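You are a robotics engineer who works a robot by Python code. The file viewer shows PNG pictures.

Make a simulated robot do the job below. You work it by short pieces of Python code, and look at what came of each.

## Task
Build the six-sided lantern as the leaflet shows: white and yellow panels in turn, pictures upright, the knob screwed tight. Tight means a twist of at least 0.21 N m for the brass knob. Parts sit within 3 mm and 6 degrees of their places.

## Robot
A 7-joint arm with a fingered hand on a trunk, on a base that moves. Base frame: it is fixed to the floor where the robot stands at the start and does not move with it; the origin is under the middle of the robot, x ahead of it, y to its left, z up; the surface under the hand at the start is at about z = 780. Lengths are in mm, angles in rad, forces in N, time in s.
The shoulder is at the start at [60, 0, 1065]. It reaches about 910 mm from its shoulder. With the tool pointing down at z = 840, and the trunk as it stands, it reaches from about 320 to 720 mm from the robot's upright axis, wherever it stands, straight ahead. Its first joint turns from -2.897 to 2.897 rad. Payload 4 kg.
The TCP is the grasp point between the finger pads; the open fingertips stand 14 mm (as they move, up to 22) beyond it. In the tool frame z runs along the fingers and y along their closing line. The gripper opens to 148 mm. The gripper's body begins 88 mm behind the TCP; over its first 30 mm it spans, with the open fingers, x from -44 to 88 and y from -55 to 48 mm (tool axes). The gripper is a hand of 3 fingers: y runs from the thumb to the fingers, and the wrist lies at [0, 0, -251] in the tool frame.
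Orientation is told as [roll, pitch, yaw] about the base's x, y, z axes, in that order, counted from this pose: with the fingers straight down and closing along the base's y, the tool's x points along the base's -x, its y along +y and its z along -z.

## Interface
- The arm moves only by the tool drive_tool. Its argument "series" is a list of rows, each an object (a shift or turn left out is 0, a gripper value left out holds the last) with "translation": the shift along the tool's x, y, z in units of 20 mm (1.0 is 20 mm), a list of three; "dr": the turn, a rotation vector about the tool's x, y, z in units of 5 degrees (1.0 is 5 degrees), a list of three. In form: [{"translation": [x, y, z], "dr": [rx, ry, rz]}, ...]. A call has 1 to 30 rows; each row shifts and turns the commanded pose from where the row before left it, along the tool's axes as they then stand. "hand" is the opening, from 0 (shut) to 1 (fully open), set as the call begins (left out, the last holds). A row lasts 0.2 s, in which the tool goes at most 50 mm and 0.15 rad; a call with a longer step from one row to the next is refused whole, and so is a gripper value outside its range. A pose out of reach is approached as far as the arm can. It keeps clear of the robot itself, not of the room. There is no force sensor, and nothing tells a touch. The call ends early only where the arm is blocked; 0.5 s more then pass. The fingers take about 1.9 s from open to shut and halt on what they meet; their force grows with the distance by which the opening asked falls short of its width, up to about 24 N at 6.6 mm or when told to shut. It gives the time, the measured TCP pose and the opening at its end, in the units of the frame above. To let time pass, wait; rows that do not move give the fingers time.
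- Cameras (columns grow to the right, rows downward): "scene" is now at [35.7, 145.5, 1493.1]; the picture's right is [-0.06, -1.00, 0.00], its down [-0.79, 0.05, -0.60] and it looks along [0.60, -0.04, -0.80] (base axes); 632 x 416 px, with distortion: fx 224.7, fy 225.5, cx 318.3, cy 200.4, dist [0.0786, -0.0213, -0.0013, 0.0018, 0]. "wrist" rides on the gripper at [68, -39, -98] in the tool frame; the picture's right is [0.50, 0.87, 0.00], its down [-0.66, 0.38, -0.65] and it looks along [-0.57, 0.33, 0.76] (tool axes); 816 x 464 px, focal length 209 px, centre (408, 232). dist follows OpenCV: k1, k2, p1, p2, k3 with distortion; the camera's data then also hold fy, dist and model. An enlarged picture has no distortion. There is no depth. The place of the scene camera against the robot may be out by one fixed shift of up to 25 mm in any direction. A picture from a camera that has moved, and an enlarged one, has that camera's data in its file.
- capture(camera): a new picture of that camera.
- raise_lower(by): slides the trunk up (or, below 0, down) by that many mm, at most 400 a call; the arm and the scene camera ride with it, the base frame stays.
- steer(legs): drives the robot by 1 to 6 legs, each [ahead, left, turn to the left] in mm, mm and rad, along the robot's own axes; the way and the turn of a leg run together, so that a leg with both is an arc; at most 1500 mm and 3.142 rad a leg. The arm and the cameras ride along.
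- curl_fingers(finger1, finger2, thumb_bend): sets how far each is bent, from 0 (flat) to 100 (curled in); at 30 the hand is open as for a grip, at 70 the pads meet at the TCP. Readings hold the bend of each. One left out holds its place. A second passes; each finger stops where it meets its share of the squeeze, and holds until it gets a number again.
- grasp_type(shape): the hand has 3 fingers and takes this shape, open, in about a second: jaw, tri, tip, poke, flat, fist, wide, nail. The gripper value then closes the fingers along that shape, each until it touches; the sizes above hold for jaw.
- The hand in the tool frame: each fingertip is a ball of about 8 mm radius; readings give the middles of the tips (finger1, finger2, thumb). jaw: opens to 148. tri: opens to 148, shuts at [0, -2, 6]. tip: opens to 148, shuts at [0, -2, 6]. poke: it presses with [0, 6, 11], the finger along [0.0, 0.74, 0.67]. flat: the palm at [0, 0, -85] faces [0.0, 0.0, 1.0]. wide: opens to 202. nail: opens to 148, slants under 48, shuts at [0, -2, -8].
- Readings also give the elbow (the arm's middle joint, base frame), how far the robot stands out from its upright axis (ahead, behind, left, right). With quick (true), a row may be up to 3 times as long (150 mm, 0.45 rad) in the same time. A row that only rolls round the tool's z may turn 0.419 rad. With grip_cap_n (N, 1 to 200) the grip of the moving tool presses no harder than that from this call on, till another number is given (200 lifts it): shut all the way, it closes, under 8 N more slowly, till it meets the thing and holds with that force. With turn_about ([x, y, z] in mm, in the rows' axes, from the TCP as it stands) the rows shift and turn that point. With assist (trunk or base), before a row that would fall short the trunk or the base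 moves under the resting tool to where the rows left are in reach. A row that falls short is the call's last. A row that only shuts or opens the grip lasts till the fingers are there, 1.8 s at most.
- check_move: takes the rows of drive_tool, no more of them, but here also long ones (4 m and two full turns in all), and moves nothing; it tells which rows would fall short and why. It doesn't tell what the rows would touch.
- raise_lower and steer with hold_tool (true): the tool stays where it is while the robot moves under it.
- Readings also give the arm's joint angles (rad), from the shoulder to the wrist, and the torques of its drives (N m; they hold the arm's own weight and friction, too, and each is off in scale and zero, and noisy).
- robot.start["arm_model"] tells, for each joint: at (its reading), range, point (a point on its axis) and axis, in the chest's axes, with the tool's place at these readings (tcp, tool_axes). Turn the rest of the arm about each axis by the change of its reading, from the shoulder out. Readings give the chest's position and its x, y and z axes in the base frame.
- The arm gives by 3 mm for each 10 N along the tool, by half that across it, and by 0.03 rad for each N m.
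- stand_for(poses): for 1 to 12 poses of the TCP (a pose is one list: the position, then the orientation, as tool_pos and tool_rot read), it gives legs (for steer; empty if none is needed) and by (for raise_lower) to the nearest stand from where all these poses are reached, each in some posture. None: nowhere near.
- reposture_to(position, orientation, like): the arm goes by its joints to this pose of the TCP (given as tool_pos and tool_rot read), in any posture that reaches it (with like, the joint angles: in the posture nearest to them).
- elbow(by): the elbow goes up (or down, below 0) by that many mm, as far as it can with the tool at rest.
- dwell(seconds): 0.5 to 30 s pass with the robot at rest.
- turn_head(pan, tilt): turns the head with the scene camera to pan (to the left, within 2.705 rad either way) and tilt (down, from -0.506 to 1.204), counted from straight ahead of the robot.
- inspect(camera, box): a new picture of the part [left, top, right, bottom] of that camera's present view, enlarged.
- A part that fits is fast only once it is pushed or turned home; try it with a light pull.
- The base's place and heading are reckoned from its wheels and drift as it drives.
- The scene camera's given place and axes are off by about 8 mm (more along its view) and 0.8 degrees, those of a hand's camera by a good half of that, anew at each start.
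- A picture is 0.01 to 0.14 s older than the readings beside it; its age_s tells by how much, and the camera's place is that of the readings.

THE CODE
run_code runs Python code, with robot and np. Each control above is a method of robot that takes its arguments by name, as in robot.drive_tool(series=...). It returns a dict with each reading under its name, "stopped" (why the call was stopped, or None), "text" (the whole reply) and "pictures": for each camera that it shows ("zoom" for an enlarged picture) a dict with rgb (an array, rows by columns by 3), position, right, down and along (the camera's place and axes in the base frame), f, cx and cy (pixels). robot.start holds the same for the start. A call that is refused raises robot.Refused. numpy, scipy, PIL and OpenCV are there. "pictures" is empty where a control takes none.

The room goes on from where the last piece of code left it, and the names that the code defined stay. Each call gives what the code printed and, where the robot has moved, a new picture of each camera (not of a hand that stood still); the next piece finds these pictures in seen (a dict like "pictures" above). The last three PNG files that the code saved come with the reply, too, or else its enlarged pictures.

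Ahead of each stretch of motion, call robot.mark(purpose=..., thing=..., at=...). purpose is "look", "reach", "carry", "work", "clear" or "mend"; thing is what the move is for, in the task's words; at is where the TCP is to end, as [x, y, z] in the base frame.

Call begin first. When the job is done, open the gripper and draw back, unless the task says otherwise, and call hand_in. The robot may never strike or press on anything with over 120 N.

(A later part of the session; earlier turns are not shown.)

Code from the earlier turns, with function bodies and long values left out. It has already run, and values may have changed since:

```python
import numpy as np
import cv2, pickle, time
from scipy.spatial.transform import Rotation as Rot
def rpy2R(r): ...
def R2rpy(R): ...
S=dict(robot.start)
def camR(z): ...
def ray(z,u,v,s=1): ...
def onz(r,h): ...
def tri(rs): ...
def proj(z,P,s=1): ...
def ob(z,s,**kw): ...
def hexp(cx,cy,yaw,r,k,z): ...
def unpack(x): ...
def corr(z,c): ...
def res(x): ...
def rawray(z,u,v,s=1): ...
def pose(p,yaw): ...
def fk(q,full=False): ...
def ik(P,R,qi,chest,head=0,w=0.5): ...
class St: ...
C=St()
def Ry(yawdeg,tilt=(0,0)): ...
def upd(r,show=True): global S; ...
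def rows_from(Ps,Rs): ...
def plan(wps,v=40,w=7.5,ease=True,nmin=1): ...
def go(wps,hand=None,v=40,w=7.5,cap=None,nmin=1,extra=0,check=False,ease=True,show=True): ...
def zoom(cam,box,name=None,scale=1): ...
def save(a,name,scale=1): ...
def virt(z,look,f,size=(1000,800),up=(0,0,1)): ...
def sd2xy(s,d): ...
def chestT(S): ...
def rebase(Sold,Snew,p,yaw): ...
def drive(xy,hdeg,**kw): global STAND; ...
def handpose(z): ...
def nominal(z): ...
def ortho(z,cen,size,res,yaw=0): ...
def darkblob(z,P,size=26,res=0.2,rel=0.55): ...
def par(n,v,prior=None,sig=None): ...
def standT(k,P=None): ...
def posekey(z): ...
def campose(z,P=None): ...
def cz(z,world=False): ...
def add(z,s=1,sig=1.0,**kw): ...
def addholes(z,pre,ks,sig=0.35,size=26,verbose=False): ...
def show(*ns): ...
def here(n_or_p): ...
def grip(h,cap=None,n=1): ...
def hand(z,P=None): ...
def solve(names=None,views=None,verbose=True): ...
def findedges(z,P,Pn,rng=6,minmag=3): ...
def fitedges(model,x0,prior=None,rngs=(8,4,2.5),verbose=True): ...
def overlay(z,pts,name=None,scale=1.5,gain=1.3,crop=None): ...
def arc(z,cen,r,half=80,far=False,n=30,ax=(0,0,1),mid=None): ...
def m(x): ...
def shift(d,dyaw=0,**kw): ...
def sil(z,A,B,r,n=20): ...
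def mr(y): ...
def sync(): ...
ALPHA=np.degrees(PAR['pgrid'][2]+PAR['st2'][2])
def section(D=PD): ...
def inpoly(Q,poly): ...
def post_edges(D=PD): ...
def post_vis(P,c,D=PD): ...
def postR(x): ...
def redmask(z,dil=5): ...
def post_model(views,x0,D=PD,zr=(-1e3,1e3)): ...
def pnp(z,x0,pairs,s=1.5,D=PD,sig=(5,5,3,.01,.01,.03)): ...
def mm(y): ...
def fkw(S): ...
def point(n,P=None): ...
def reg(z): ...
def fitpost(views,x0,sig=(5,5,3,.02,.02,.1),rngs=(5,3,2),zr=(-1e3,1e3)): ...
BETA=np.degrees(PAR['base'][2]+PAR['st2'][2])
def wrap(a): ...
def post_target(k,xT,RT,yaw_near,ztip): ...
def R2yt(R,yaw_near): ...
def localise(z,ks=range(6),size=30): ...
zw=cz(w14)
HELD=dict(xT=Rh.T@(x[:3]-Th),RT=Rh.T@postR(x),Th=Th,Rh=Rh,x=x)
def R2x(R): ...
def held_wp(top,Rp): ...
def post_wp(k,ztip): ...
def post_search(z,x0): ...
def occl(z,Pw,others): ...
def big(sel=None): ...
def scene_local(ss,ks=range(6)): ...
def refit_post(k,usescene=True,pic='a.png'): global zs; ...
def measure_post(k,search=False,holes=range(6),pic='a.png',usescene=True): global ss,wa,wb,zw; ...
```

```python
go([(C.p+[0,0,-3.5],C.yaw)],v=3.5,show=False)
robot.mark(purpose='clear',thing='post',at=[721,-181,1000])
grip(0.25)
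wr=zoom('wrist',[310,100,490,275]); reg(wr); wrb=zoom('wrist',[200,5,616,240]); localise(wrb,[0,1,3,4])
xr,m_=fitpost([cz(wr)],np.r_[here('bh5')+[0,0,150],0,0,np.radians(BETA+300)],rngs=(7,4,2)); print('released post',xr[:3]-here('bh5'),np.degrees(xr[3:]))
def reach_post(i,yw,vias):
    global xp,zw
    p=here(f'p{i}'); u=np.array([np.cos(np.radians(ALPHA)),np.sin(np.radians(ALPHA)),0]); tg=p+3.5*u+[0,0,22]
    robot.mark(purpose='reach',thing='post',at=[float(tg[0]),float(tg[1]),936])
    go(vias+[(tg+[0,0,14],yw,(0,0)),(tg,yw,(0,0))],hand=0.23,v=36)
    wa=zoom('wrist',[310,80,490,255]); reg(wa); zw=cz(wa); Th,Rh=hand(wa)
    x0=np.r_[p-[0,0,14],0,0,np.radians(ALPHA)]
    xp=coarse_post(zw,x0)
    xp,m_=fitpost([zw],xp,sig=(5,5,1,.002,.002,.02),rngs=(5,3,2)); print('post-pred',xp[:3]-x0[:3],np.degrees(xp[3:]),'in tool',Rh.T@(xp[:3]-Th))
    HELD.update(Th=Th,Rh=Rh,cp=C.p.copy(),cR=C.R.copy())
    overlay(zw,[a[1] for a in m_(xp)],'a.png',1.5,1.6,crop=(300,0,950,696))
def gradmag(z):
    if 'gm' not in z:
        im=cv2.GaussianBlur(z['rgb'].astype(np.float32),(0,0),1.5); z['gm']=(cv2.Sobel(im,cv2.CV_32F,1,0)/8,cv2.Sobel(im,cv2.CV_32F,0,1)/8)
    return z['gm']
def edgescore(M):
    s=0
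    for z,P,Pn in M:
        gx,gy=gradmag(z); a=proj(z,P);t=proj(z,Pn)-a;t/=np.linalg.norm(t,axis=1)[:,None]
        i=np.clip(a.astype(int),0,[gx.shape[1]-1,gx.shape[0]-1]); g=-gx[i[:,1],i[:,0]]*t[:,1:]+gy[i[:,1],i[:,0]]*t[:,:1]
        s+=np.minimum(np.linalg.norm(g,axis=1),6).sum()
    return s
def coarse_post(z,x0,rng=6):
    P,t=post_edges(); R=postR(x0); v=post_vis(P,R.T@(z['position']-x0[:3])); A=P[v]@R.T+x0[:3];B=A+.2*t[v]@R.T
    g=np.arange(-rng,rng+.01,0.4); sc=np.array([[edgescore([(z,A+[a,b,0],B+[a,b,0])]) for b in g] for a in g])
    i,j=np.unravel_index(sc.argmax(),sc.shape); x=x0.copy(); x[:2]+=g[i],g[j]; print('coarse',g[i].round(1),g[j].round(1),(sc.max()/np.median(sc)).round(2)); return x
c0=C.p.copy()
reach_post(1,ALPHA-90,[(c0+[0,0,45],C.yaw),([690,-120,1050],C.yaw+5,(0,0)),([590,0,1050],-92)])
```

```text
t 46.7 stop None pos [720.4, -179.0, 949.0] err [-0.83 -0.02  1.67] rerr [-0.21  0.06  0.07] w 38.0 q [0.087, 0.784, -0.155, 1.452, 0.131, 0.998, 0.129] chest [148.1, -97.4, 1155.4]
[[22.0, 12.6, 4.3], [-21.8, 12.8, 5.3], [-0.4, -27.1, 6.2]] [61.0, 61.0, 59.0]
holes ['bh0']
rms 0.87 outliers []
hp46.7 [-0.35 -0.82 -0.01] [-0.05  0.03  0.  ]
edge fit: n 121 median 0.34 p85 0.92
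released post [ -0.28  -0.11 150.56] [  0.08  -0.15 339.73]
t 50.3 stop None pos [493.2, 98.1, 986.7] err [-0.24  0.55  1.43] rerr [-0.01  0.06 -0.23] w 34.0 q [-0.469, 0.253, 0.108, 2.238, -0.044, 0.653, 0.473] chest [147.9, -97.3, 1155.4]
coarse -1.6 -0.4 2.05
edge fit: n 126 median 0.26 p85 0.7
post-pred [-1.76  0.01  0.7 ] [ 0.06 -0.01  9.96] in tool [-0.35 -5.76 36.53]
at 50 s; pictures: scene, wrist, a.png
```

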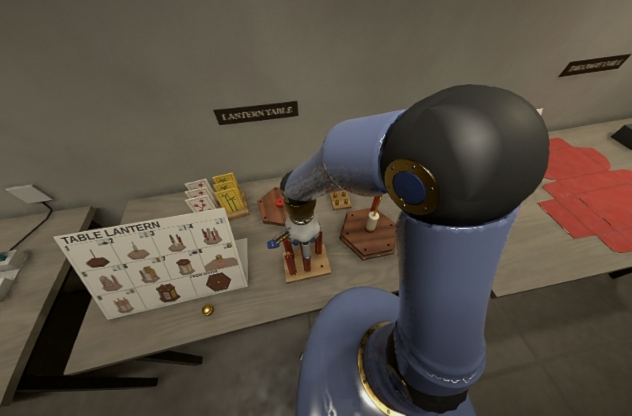

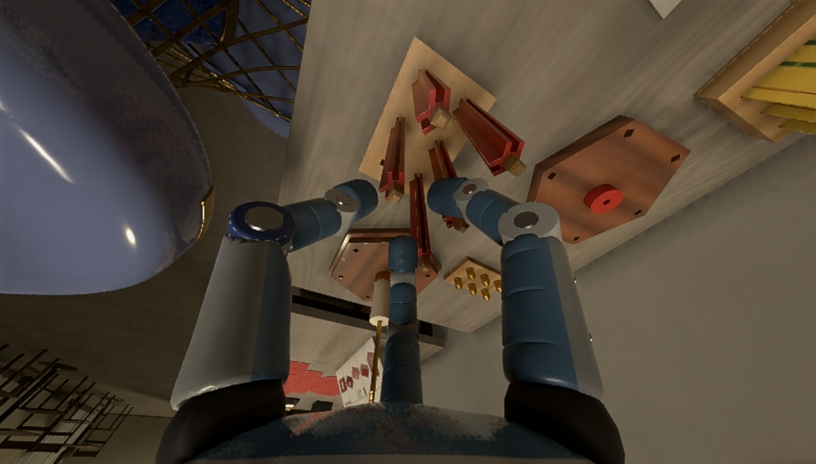

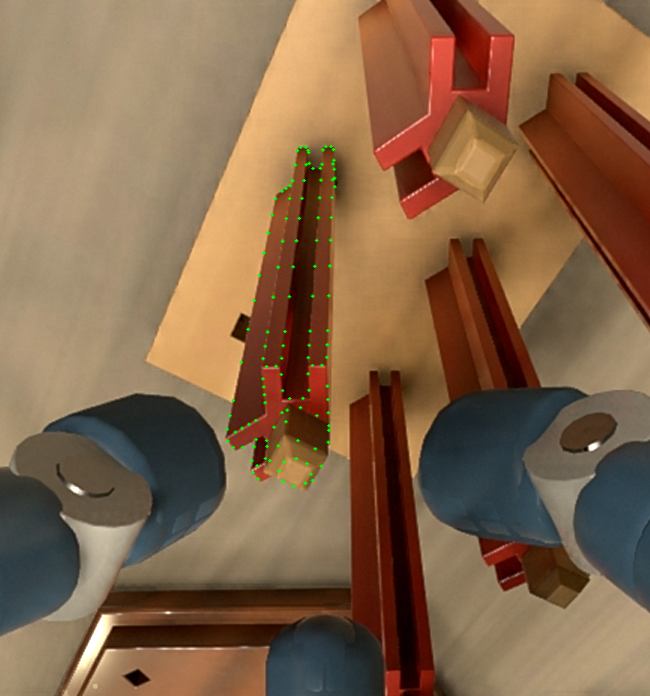

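```python
def take_post(off=3.8,cap=12):
    u=np.array([np.cos(xp[5]),np.sin(xp[5]),0]); tg=xp[:3]+off*u-[0,0,14]; d=tg-HELD['Th']
    go([(C.p+d*[1,1,0.3],C.yaw+0.4),(C.p+d,C.yaw+0.4)],v=16,show=False)
    grip(0,cap)
    wa=zoom('wrist',[310,100,490,275]); reg(wa); z=cz(wa); Th,Rh=hand(wa)
    x,m_=fitpost([z],np.r_[Th-off*u+[0,0,14],xp[3:]],sig=(5,5,3,.02,.02,.1),rngs=(8,4,2))
    HELD.update(xT=Rh.T@(x[:3]-Th),RT=Rh.T@postR(x),Th=Th,Rh=Rh,x=x,cp=C.p.copy(),cR=C.R.copy())
    print('gripped: in tool',HELD['xT'],np.degrees(x[3:]))
def carry_post(k,yaw,vias,ztip=8):
    P_,yw,tl=post_target(k,HELD['xT'],HELD['RT'],yaw,ztip); y0=C.yaw
    robot.mark(purpose='carry',thing='post',at=[float(P_[0]),float(P_[1]),949])
    c0=C.p.copy(); go([(c0+[0,0,22],y0)],v=9,ease=False,show=False)
    pts=[np.array(v,float) for v in vias]; L=np.cumsum([np.linalg.norm((b-a)[:2]) for a,b in zip([c0]+pts,pts+[P_])]); L=L/L[-1]
    wp=[(p,y0+(yw-y0)*l,tl*l) for p,l in zip(pts,L)]+[(P_+[0,0,35],yw,tl),(P_,yw,tl)]
    go(wp,v=34)
take_post()
carry_post(4,-171,[[492,90,1030],[510,-20,1075],[545,-150,1070],[605,-222,1050]])
measure_post(4,search=True,holes=[0,1,2,3])
```

```text
t 53.2 stop None pos [489.4, 96.8, 935.9] err [-2.17 -0.15  1.16] rerr [-0.01  0.06 -0.23] w 11.5 q [-0.487, 0.375, 0.094, 2.274, -0.073, 0.494, 0.496] chest [148.0, -97.3, 1155.4]
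[[9.7, 7.2, 5.0], [-7.9, 6.1, 4.9], [-0.1, -14.9, 5.7]] [69.0, 69.0, 66.0]
edge fit: n 78 median 0.83 p85 2.08
gripped: in tool [-6.31 -1.62 -6.37] [ 1.82  0.34 13.89]
t 58.4 stop None pos [652.5, -239.6, 980.1] err [-2.11 -1.02  1.88] rerr [ 0.17 -0.04  0.09] w 12.1 q [0.044, 0.593, -0.382, 1.738, 0.258, 0.892, 0.97] chest [148.0, -97.4, 1155.5]
holes ['bh1', 'bh2', 'bh3']
rms 0.25 outliers []
hp58.4 [ 0.1  -0.3  -0.11] [-0.03 -0.01  0.01]
edge fit: n 116 median 0.29 p85 0.97
edge fit: n 115 median 0.27 p85 0.93
wrist only tip-hole [ 1.92 -6.27 18.6 ]
scene holes off [0.09 0.09 0.  ] 4
edge fit: n 145 median 0.25 p85 0.67
post in tool [  0.1   -4.24 -14.26] tilt [-3.07  1.13] yaw err -0.56 tip-hole [ 1.87 -6.3  18.62]
at 58 s; pictures: scene, wrist, a.png
```

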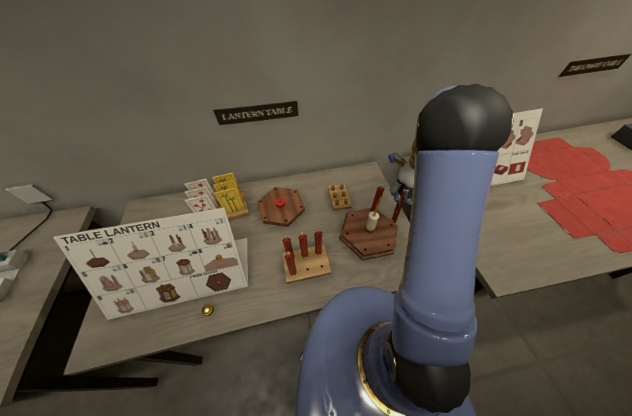

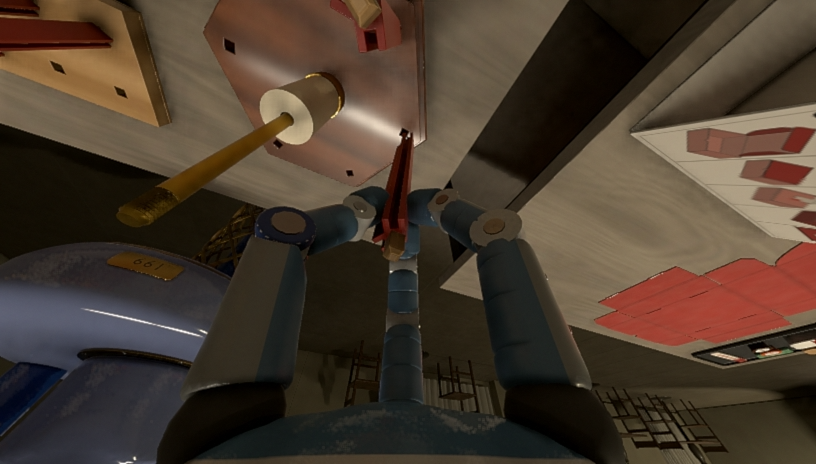

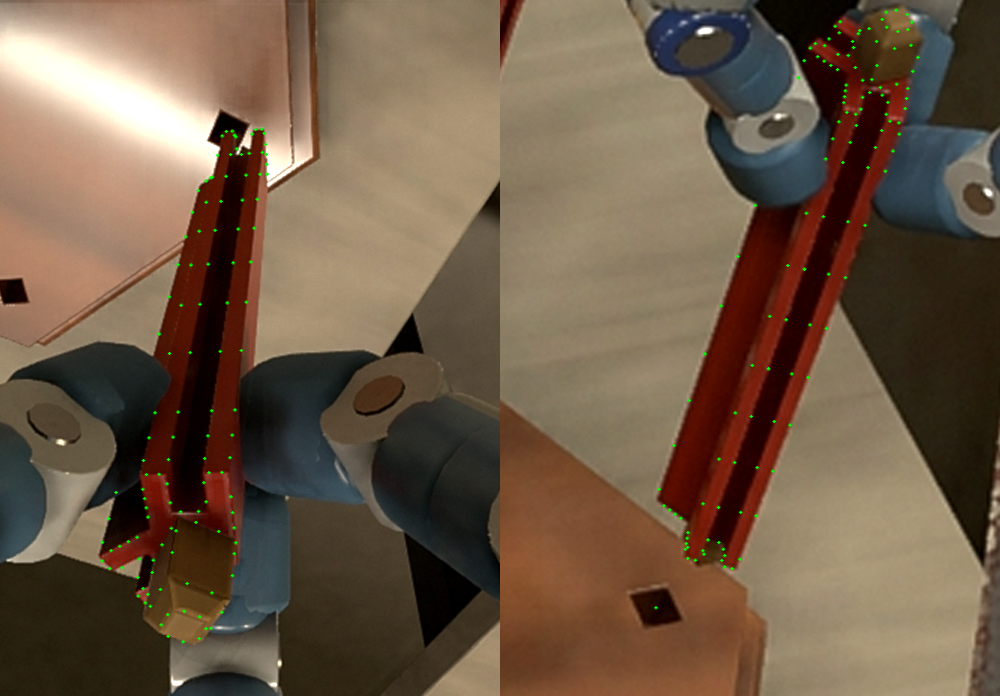

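```python
XT0=HELD['xT'].copy(); RT0=HELD['RT'].copy(); print(np.degrees(Rot.from_matrix(RT0@np.array([[0,1,0],[1,0,0],[0,0,-1]])).as_rotvec()))
go([post_wp(4,3)],v=5,w=1.2)
measure_post(4,holes=[0,1,2,3])
```

```text
[-3.1   0.29 -3.73]
t 59.6 stop None pos [648.9, -242.1, 964.1] err [-0.91 -1.8   1.44] rerr [-0.21 -0.11 -0.18] w 12.1 q [0.105, 0.606, -0.344, 1.77, 0.314, 0.846, 0.888] chest [148.1, -97.3, 1155.5]
holes ['bh1', 'bh2', 'bh3']
rms 0.32 outliers []
hp59.6 [-0.39 -0.05  0.2 ] [0.   0.04 0.01]
edge fit: n 116 median 0.2 p85 0.86
edge fit: n 116 median 0.2 p85 0.85
wrist only tip-hole [ 0.25 -1.51  1.85]
scene holes off [-0.01  0.07  0.  ] 3
edge fit: n 145 median 0.21 p85 0.65
post in tool [  0.32  -4.33 -14.42] tilt [-0.37  0.05] yaw err -0.11 tip-hole [ 0.29 -1.51  2.05]
at 60 s; pictures: scene, wrist, a.png
```

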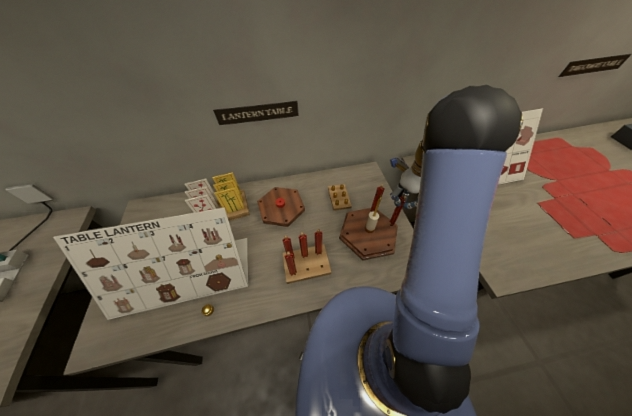

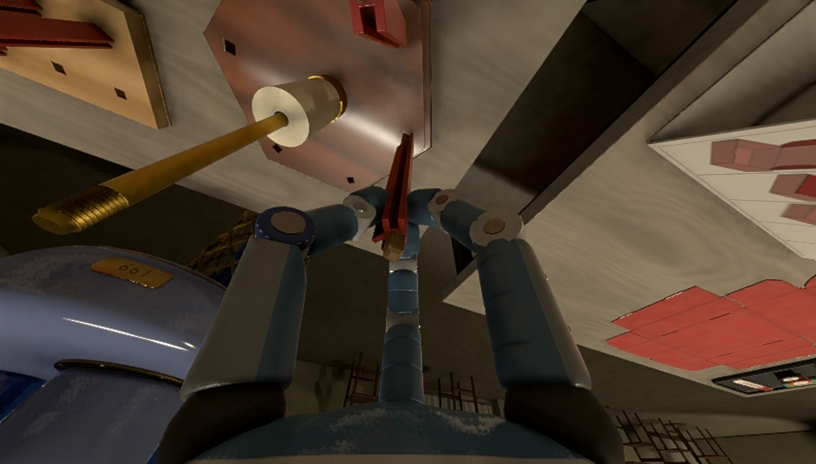

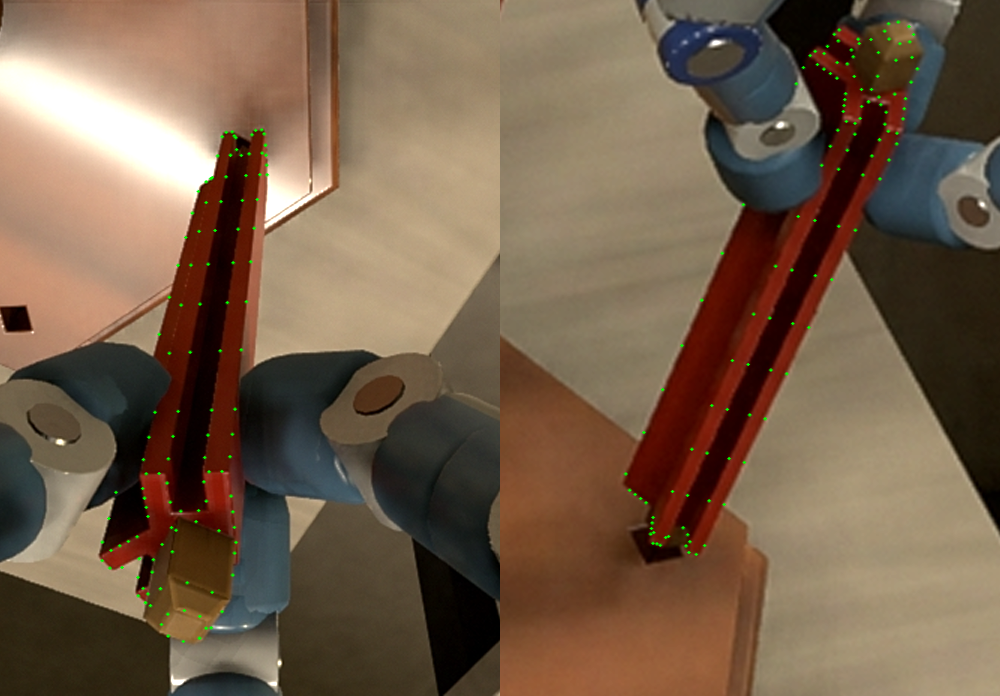

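```python
def insert_post(k,holes):
    robot.mark(purpose='work',thing='post',at=[float(C.p[0]),float(C.p[1]),949])
    t0=np.array(S['joint torques'])
    go([post_wp(k,0.8),post_wp(k,-2),post_wp(k,-16)],v=3,w=1)
    print('torque change',np.array(S['joint torques'])-t0)
    measure_post(k,holes=holes)
insert_post(4,[0,1,2,3])
```

```text
t 61.4 stop None pos [649.0, -241.6, 948.2] err [-0.4  -1.85  3.61] rerr [-0.04 -0.3  -0.29] w 12.2 q [0.124, 0.639, -0.326, 1.77, 0.335, 0.817, 0.867] chest [147.6, -97.2, 1155.7]
torque change [ 0.26  3.84  0.51  1.52 -0.07 -0.32  0.02]
holes ['bh1', 'bh3']
rms 0.42 outliers []
hp61.4 [-0.19 -0.7  -0.18] [-0.06  0.01  0.03]
edge fit: n 116 median 0.22 p85 0.91
edge fit: n 116 median 0.22 p85 0.91
wrist only tip-hole [  0.45   0.04 -12.93]
scene holes off [0.02 0.17 0.  ] 3
edge fit: n 146 median 0.2 p85 0.63
post in tool [  0.14  -4.11 -14.7 ] tilt [0.45 0.09] yaw err -0.04 tip-hole [  0.35   0.04 -13.14]
at 61 s; pictures: scene, wrist, a.png
```

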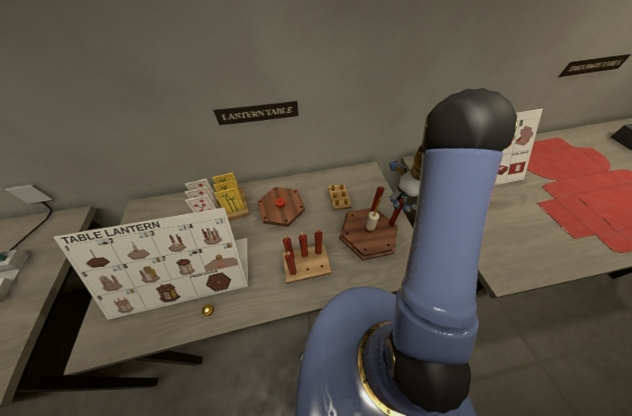

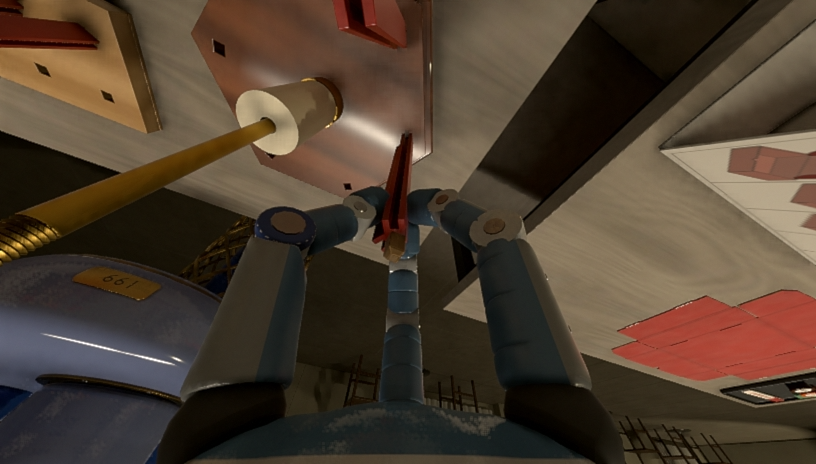

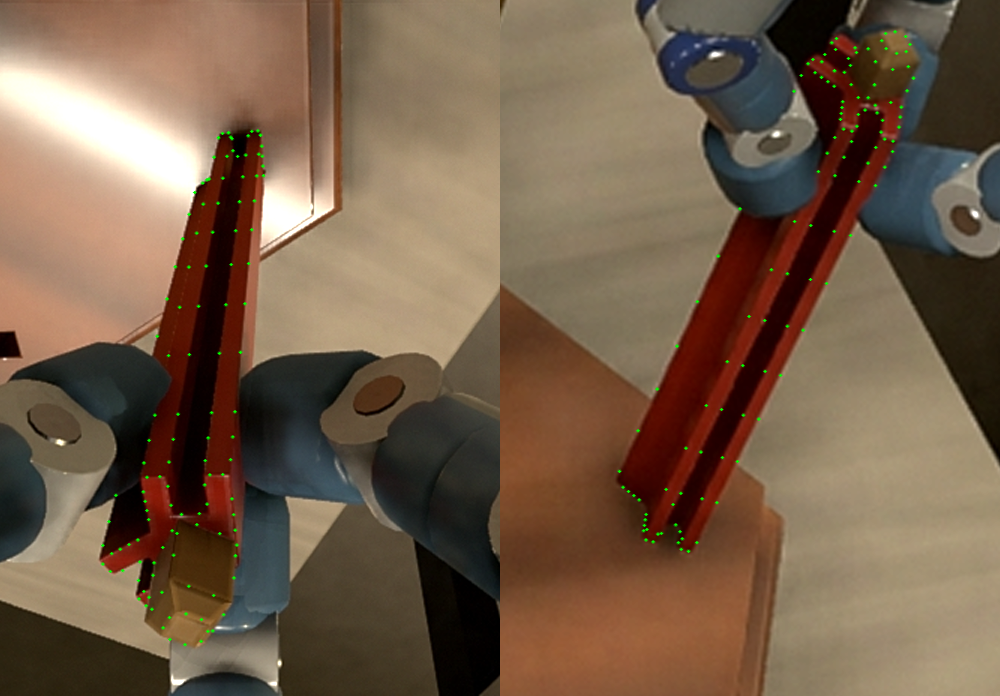

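```python
def release(h=0.25,thing='post',up=50):
    robot.mark(purpose='clear',thing=thing,at=[float(C.p[0]),float(C.p[1]),float(C.p[2]+up)])
    go([(C.p+[0,0,2.5],C.yaw)],hand=h,v=1,extra=1,ease=False,show=False); print('width',S['gripper_width'])
release()
c0=C.p.copy()
reach_post(3,ALPHA-90,[(c0+[0,0,50],C.yaw),([615,-185,1058],-150,(0,0)),([570,-40,1050],-105)])
```

```text
width 37.2
t 67.3 stop None pos [556.4, 54.1, 985.2] err [ 0.02 -1.42 -0.07] rerr [-0.26  0.19 -0.  ] w 32.7 q [-0.337, 0.332, 0.051, 2.114, -0.031, 0.702, 0.271] chest [148.0, -97.4, 1155.5]
coarse -1.6 0.8 2.19
edge fit: n 126 median 0.29 p85 0.67
post-pred [-1.64  0.5  -0.  ] [ 0.17 -0.04  9.84] in tool [ 2.2  -4.28 36.22]
at 67 s; pictures: scene, wrist, a.png
```

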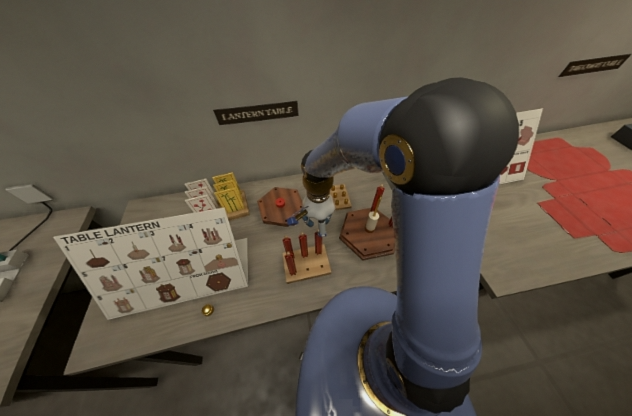

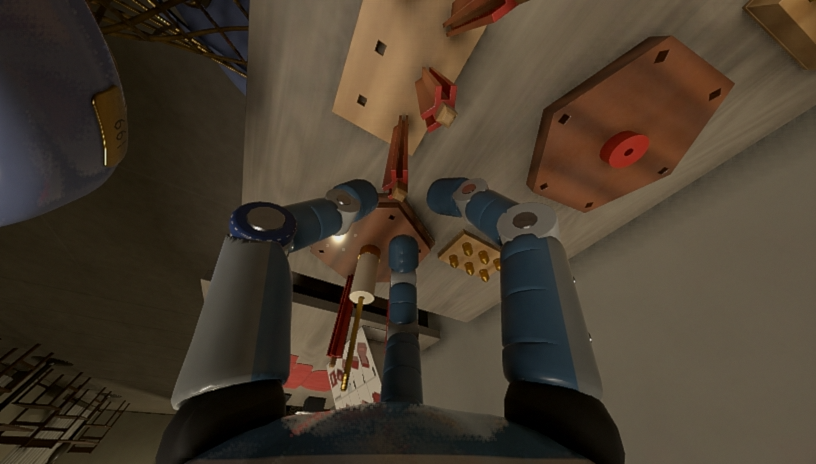

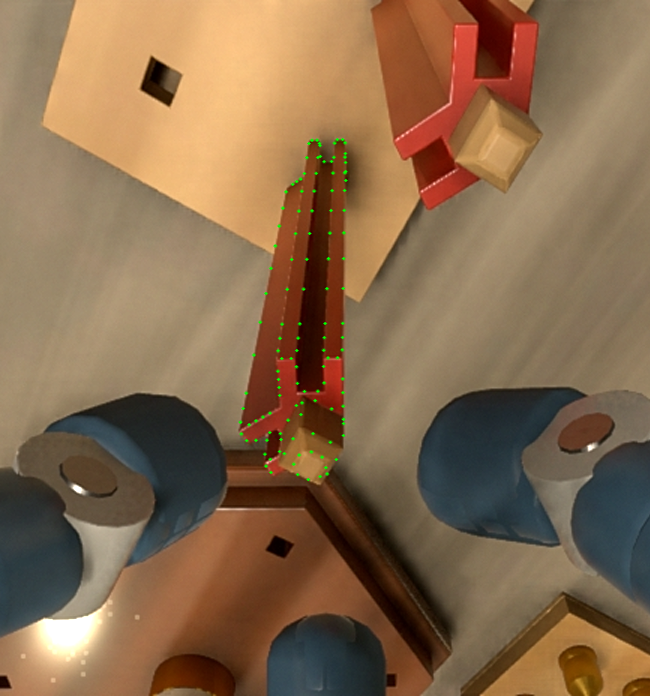

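```python
def take_post(off=3.8,cap=12):
    u=np.array([np.cos(xp[5]),np.sin(xp[5]),0]); tg=xp[:3]+off*u-[0,0,14]; d=tg-HELD['Th']
    go([(C.p+d*[1,1,0.3],C.yaw+0.4),(C.p+d,C.yaw+0.4)],v=16,show=False)
    grip(0,cap)
def carry_post(k,yaw,vias,ztip=7):
    h=here(f'bh{k}'); robot.mark(purpose='carry',thing='post',at=[float(h[0]),float(h[1]),949])
    y0=C.yaw; go([(C.p+[0,0,24],y0)],v=9,ease=False,show=False); c0=C.p.copy()
    wa=zoom('wrist',[310,100,490,275]); reg(wa); z=cz(wa); Th,Rh=hand(wa)
    x=post_search(z,np.r_[Th+Rh@XT0,R2x(Rh@RT0)]); x,m_=fitpost([z],x,sig=(5,5,2,.1,.1,.1),rngs=(7,4,2))
    xT,RT=Rh.T@(x[:3]-Th),Rh.T@postR(x); dev=np.degrees(Rot.from_matrix(RT@RT0.T).as_rotvec()); print('lifted: in tool',xT,dev)
    if np.abs(xT-XT0).max()>2.5 or np.abs(dev).max()>4: print('using the usual pose'); xT,RT=XT0,RT0
    HELD.update(xT=xT,RT=RT)
    P_,yw,tl=post_target(k,xT,RT,yaw,ztip)
    pts=[np.array(v,float) for v in vias]; L=np.cumsum([np.linalg.norm((b-a)[:2]) for a,b in zip([c0]+pts,pts+[P_])]); L=L/L[-1]
    wp=[(p,y0+(yw-y0)*l,tl*l) for p,l in zip(pts,L)]+[(P_+[0,0,20],yw,tl),(P_,yw,tl)]
    go(wp,v=32)
take_post()
carry_post(0,-51,[[565,48,995],[640,-15,1015]])
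measure_post(0,search=True,holes=[1,2,3])
```

```text
t 70.0 stop None pos [554.2, 54.7, 934.4] err [-1.28 -2.81 -0.66] rerr [-0.19  0.08  0.17] w 10.8 q [-0.346, 0.452, 0.045, 2.142, -0.045, 0.553, 0.279] chest [148.1, -97.3, 1155.5]
[[8.7, 6.6, 5.1], [-9.1, 6.4, 5.8], [0.0, -14.5, 6.1]] [69.0, 69.0, 67.0]
edge fit: n 122 median 0.25 p85 0.86
lifted: in tool [ -1.    -2.34 -16.52] [0.78 0.54 3.76]
t 73.5 stop None pos [703.4, -91.4, 967.8] err [-0.5  -1.47  0.62] rerr [0.34 0.14 0.14] w 12.0 q [0.058, 0.651, 0.08, 1.625, -0.103, 0.895, -0.595] chest [148.2, -97.3, 1155.5]
holes ['bh1', 'bh3']
rms 0.66 outliers []
hp73.5 [ 0.3  -0.61  0.17] [-0.06 -0.02 -0.01]
edge fit: n 118 median 0.24 p85 0.77
edge fit: n 118 median 0.24 p85 0.75
wrist only tip-hole [ 0.9  -1.69  8.78]
scene holes off [0.01 0.11 0.  ] 2
edge fit: n 147 median 0.2 p85 0.63
post in tool [ -0.51  -3.74 -16.94] tilt [ 0.24 -0.79] yaw err 0.01 tip-hole [ 0.91 -1.72  8.72]
at 73 s; pictures: scene, wrist, a.png
```

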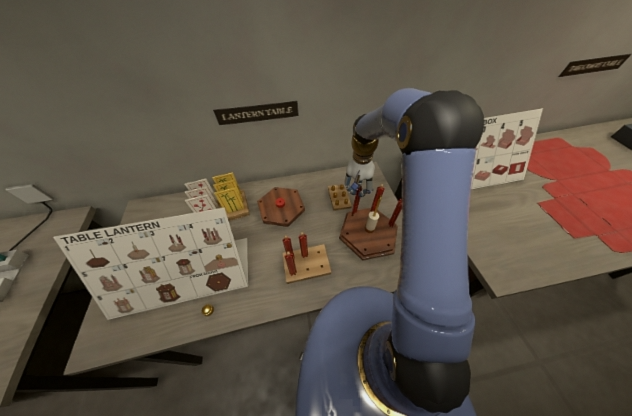

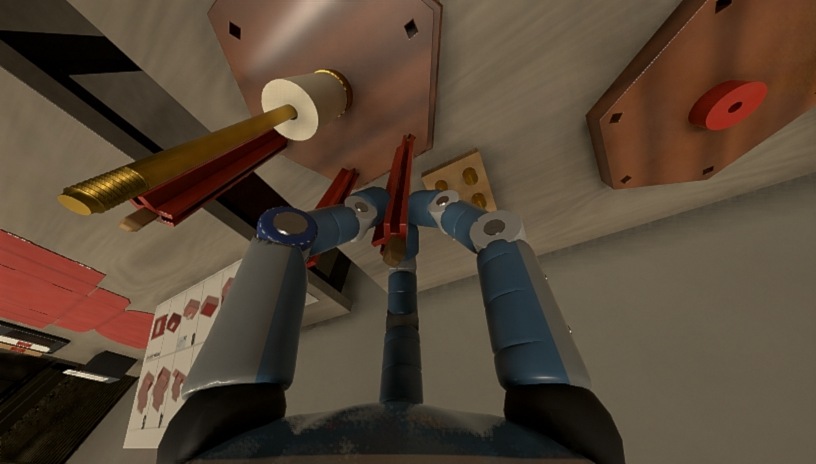

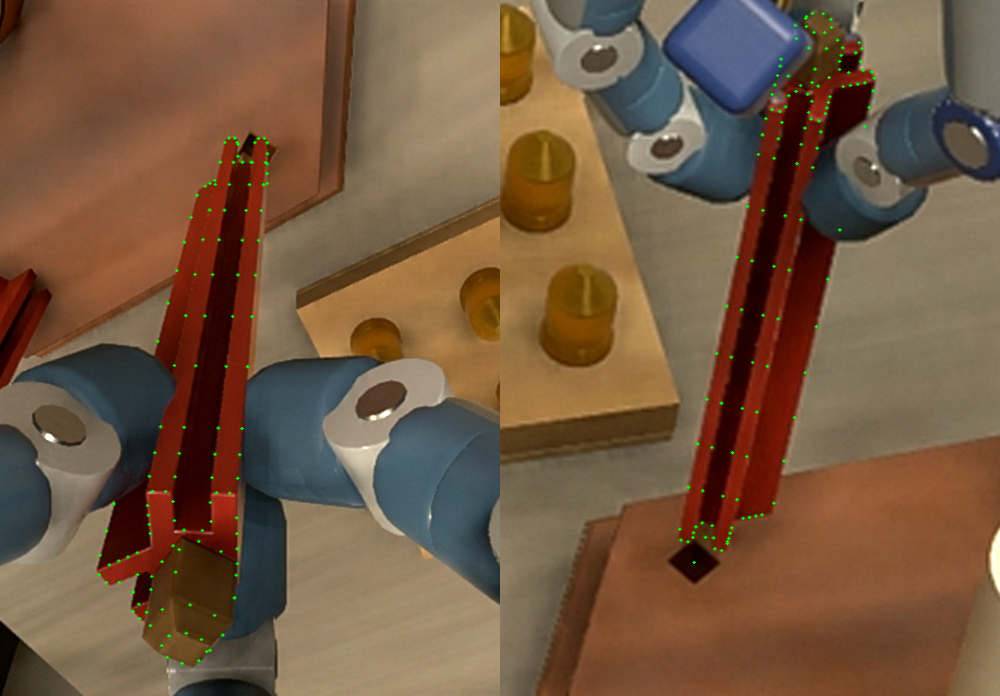

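```python
def tiperr(k): x=HELD['x']; return x[:3]+postR(x)@[0,0,-164]-here(f'bh{k}')
def seat_post(k,holes):
    go([post_wp(k,3)],v=4,w=1.2); measure_post(k,holes=holes,pic='b.png')
    e=tiperr(k)
    if np.hypot(*e[:2])<2 and e[2]>1: insert_post(k,holes)
    else: print('not inserted')
seat_post(0,[1,2,3])
```

```text
t 74.2 stop None pos [705.0, -89.9, 962.5] err [-0.03 -2.31  1.05] rerr [-0.1  -0.1   0.08] w 12.1 q [0.044, 0.668, 0.075, 1.613, -0.11, 0.901, -0.581] chest [148.1, -97.4, 1155.5]
holes ['bh1', 'bh3']
rms 0.28 outliers []
hp74.2 [ 0.11 -0.29  0.05] [-0.03 -0.01 -0.  ]
edge fit: n 118 median 0.21 p85 0.66
edge fit: n 119 median 0.22 p85 0.71
wrist only tip-hole [ 0.97 -0.49  3.85]
scene holes off [-0.04  0.11  0.  ] 3
edge fit: n 148 median 0.21 p85 0.59
post in tool [ -0.53  -3.8  -16.92] tilt [-0.18 -0.24] yaw err 0.27 tip-hole [ 0.95 -0.49  3.66]
t 76.1 stop None pos [704.4, -88.7, 945.3] err [-0.31 -1.14  3.51] rerr [-0.2   0.02 -0.05] w 12.5 q [0.042, 0.703, 0.072, 1.613, -0.112, 0.873, -0.572] chest [147.7, -97.3, 1155.6]
torque change [-0.05  4.26 -0.37  1.98 -0.01 -0.1   0.04]
holes ['bh1', 'bh3']
rms 0.78 outliers []
hp76.1 [ 0.29 -0.63  0.05] [-0.05 -0.02 -0.02]
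edge fit: n 115 median 0.23 p85 0.59
edge fit: n 115 median 0.22 p85 0.6
wrist only tip-hole [ -0.28   0.35 -12.8 ]
scene holes off [0.06 0.1  0.  ] 2
edge fit: n 146 median 0.24 p85 0.58
post in tool [ -0.68  -3.97 -17.44] tilt [ 0.09 -0.05] yaw err -0.21 tip-hole [ -0.27   0.25 -12.99]
at 76 s; pictures: scene, wrist, b.png, a.png
```

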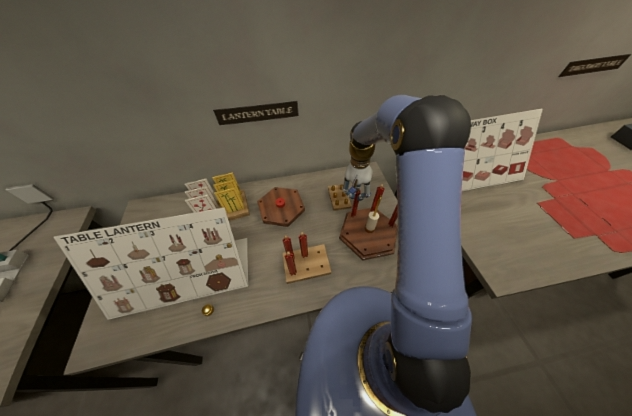

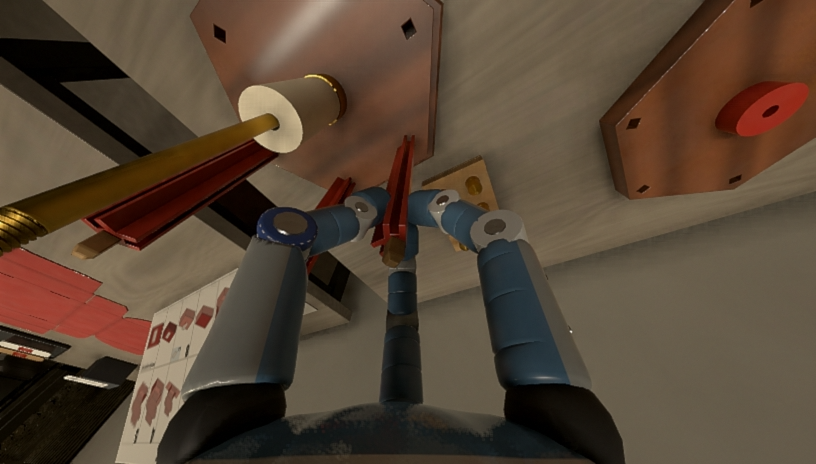

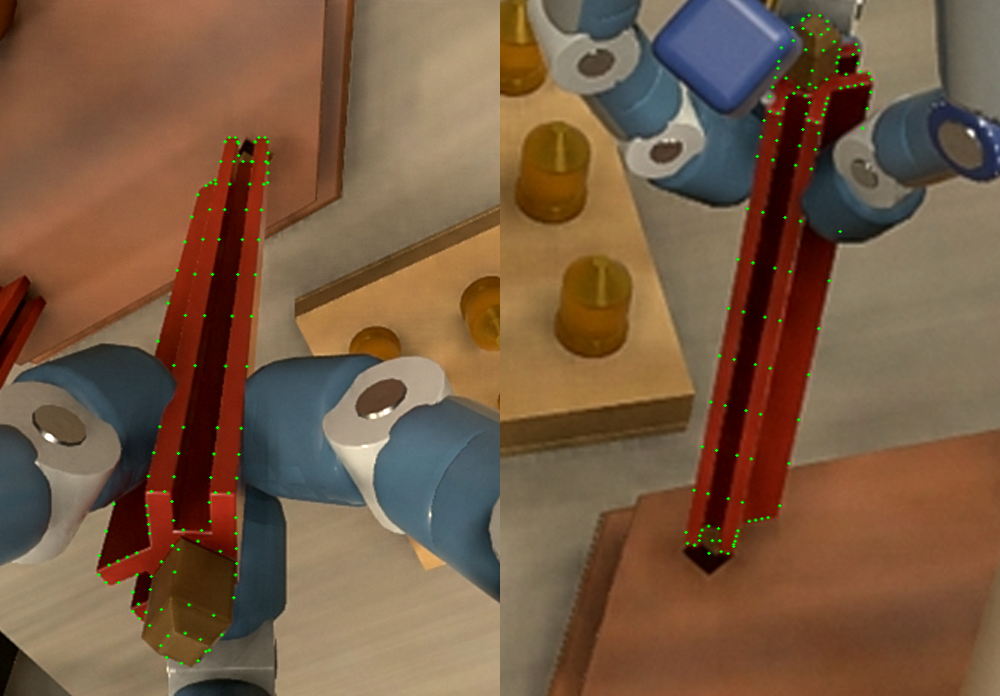

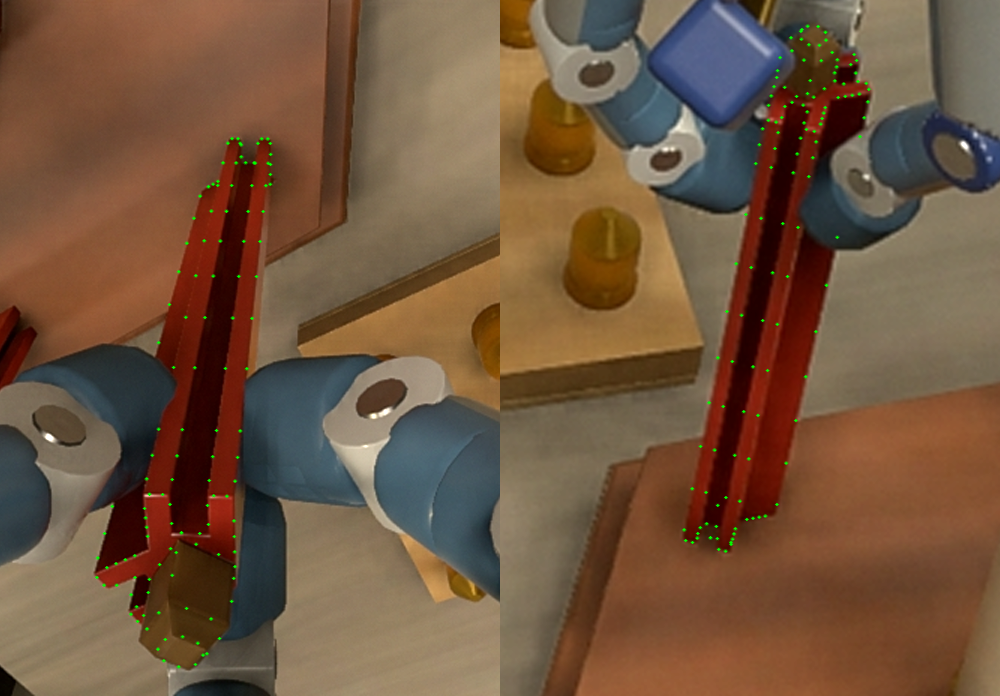

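```python
release()
c0=C.p.copy()
reach_post(4,ALPHA-90,[(c0+[0,0,50],C.yaw),([645,-10,1022],-64,(0,0))])
```

```text
width 36.5
t 80.8 stop None pos [545.7, 107.2, 985.5] err [-1.86  0.35  0.23] rerr [ 0.02 -0.11 -0.  ] w 33.7 q [-0.435, 0.363, 0.093, 2.065, -0.052, 0.714, 0.421] chest [148.0, -97.3, 1155.5]
coarse -2.0 0.4 2.2
edge fit: n 126 median 0.28 p85 0.65
post-pred [-1.99  0.25  0.07] [ 0.06 -0.    9.87] in tool [ 0.25 -3.93 35.84]
at 81 s; pictures: scene, wrist, a.png
```

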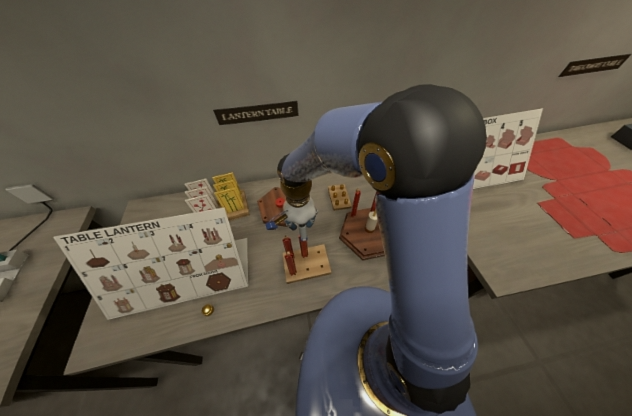

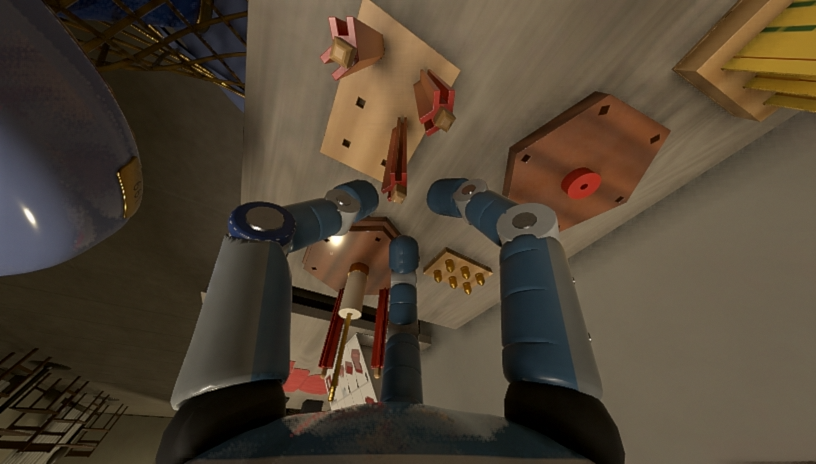

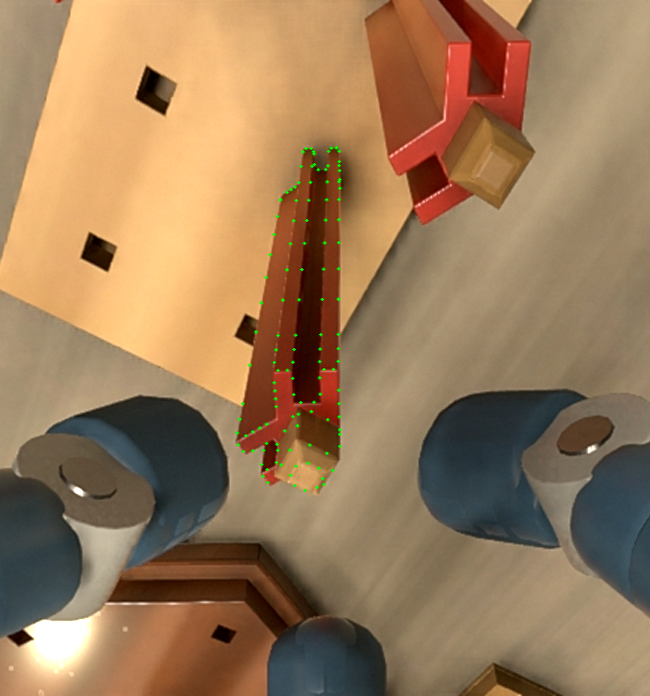

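```python
go([([540,60,1000],-95),([528,-110,1012],-185),([560,-205,990],-231),([560,-205,950],-231)],check=True)
take_post()
carry_post(3,-231,[[543,85,998],[530,-30,1015],[530,-130,1012]])
measure_post(3,search=True,holes=[1,2])
```

```text
23 rows: every row is in reach
fingertips at the last pose, as now bent (base frame): [[561.0, -231.0, 945.0], [535.0, -197.0, 945.0], [577.0, -191.0, 945.0]]
t 83.5 stop None pos [547.2, 105.9, 936.1] err [-0.28 -1.22  0.68] rerr [ 0.01 -0.06  0.11] w 10.2 q [-0.442, 0.475, 0.082, 2.087, -0.07, 0.579, 0.424] chest [148.1, -97.2, 1155.5]
[[9.6, 7.0, 5.6], [-9.3, 6.9, 4.8], [0.5, -12.9, 6.8]] [68.0, 68.0, 67.0]
edge fit: n 123 median 0.26 p85 0.81
lifted: in tool [ -1.34  -1.72 -14.88] [1.15 0.4  4.22]
using the usual pose
t 89.6 stop None pos [558.9, -207.1, 971.4] err [-2.31  0.67  2.07] rerr [-0.14 -0.18  0.16] w 10.9 q [-0.049, 0.361, -0.473, 2.185, 0.358, 0.637, 1.855] chest [148.0, -97.3, 1155.5]
holes ['bh1', 'bh2']
rms 0.72 outliers []
hp89.6 [-0.45 -0.51 -0.23] [-0.06  0.04  0.03]
edge fit: n 123 median 0.26 p85 0.84
edge fit: n 123 median 0.25 p85 0.8
wrist only tip-hole [-0.59 -1.3  10.39]
scene holes off [ 0.08 -0.01  0.  ] 3
edge fit: n 144 median 0.31 p85 0.96
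post in tool [ -0.77  -2.81 -15.37] tilt [-0.33 -0.85] yaw err -3.37 tip-hole [-0.66 -1.34 10.19]
at 90 s; pictures: scene, wrist, a.png
```

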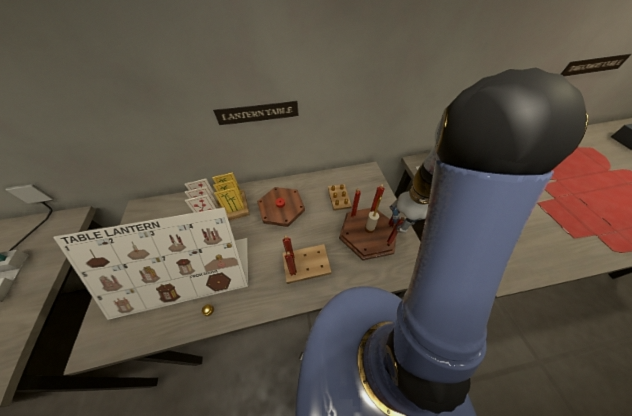

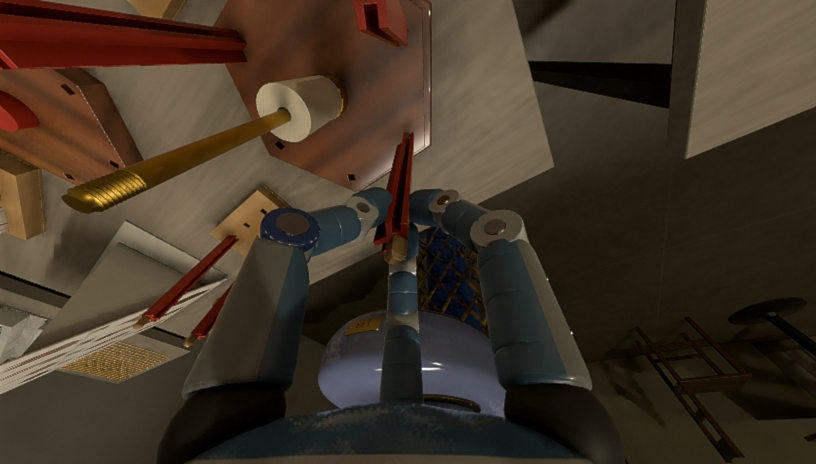

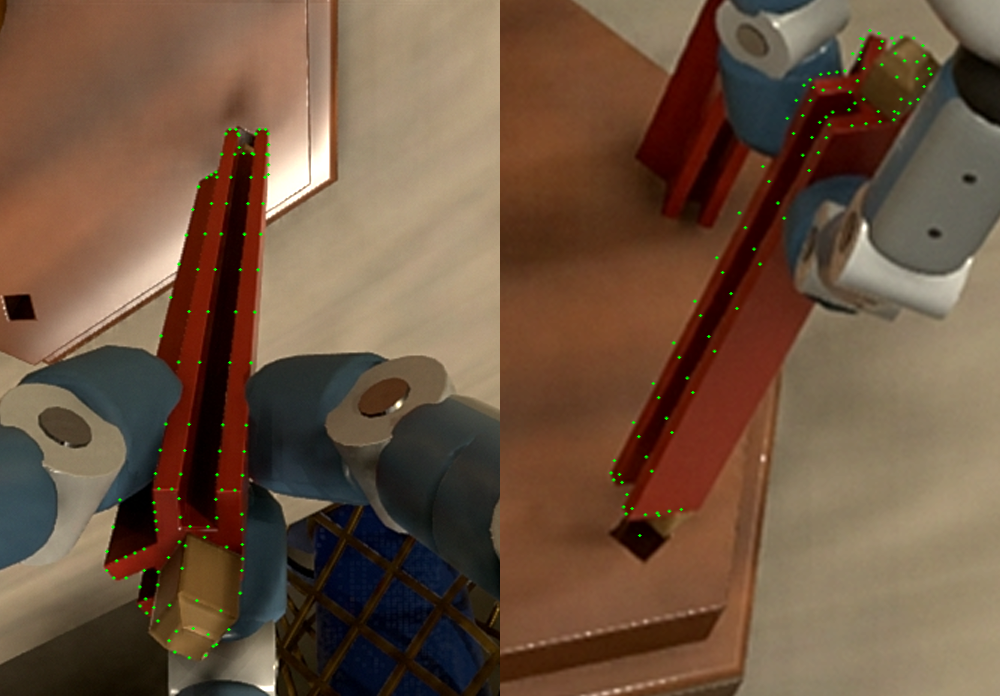

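```python
XT0=np.array([-0.6,-3,-15.]); RT0=HELD['RT'].copy()
seat_post(3,[1,2])
```

```text
t 90.6 stop None pos [563.2, -207.7, 964.7] err [-0.99 -0.34  2.54] rerr [0.08 0.07 0.12] w 10.9 q [-0.023, 0.4, -0.447, 2.154, 0.365, 0.653, 1.794] chest [148.2, -97.4, 1155.5]
holes ['bh1', 'bh2']
rms 0.77 outliers []
hp90.6 [ 0.21 -0.54 -0.4 ] [-0.07 -0.02 -0.  ]
edge fit: n 122 median 0.26 p85 0.75
edge fit: n 122 median 0.26 p85 0.75
wrist only tip-hole [ 0.83 -0.31  2.58]
scene holes off [-0.07  0.06  0.  ] 2
edge fit: n 144 median 0.29 p85 0.73
post in tool [ -0.86  -2.81 -15.34] tilt [0.2  0.12] yaw err -0.11 tip-hole [ 0.79 -0.35  2.46]
t 92.2 stop None pos [561.9, -207.3, 947.7] err [-1.21 -0.81  3.99] rerr [-0.08  0.19  0.07] w 11.0 q [-0.012, 0.435, -0.429, 2.168, 0.393, 0.604, 1.773] chest [147.7, -97.2, 1155.7]
torque change [ 0.54  3.29  0.41  1.43 -0.05 -0.2  -0.01]
holes ['bh2']
rms 1.3 outliers []
hp92.2 [ 0.07 -0.51 -0.27] [-0.05 -0.01  0.01]
edge fit: n 123 median 0.27 p85 0.79
edge fit: n 123 median 0.26 p85 0.8
wrist only tip-hole [  0.13   0.22 -13.11]
scene holes off [0.03 0.   0.  ] 2
edge fit: n 144 median 0.31 p85 0.84
post in tool [ -1.19  -2.56 -15.45] tilt [0.11 0.03] yaw err -0.04 tip-hole [  0.08   0.11 -13.04]
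at 92 s; pictures: scene, wrist, b.png, a.png
```

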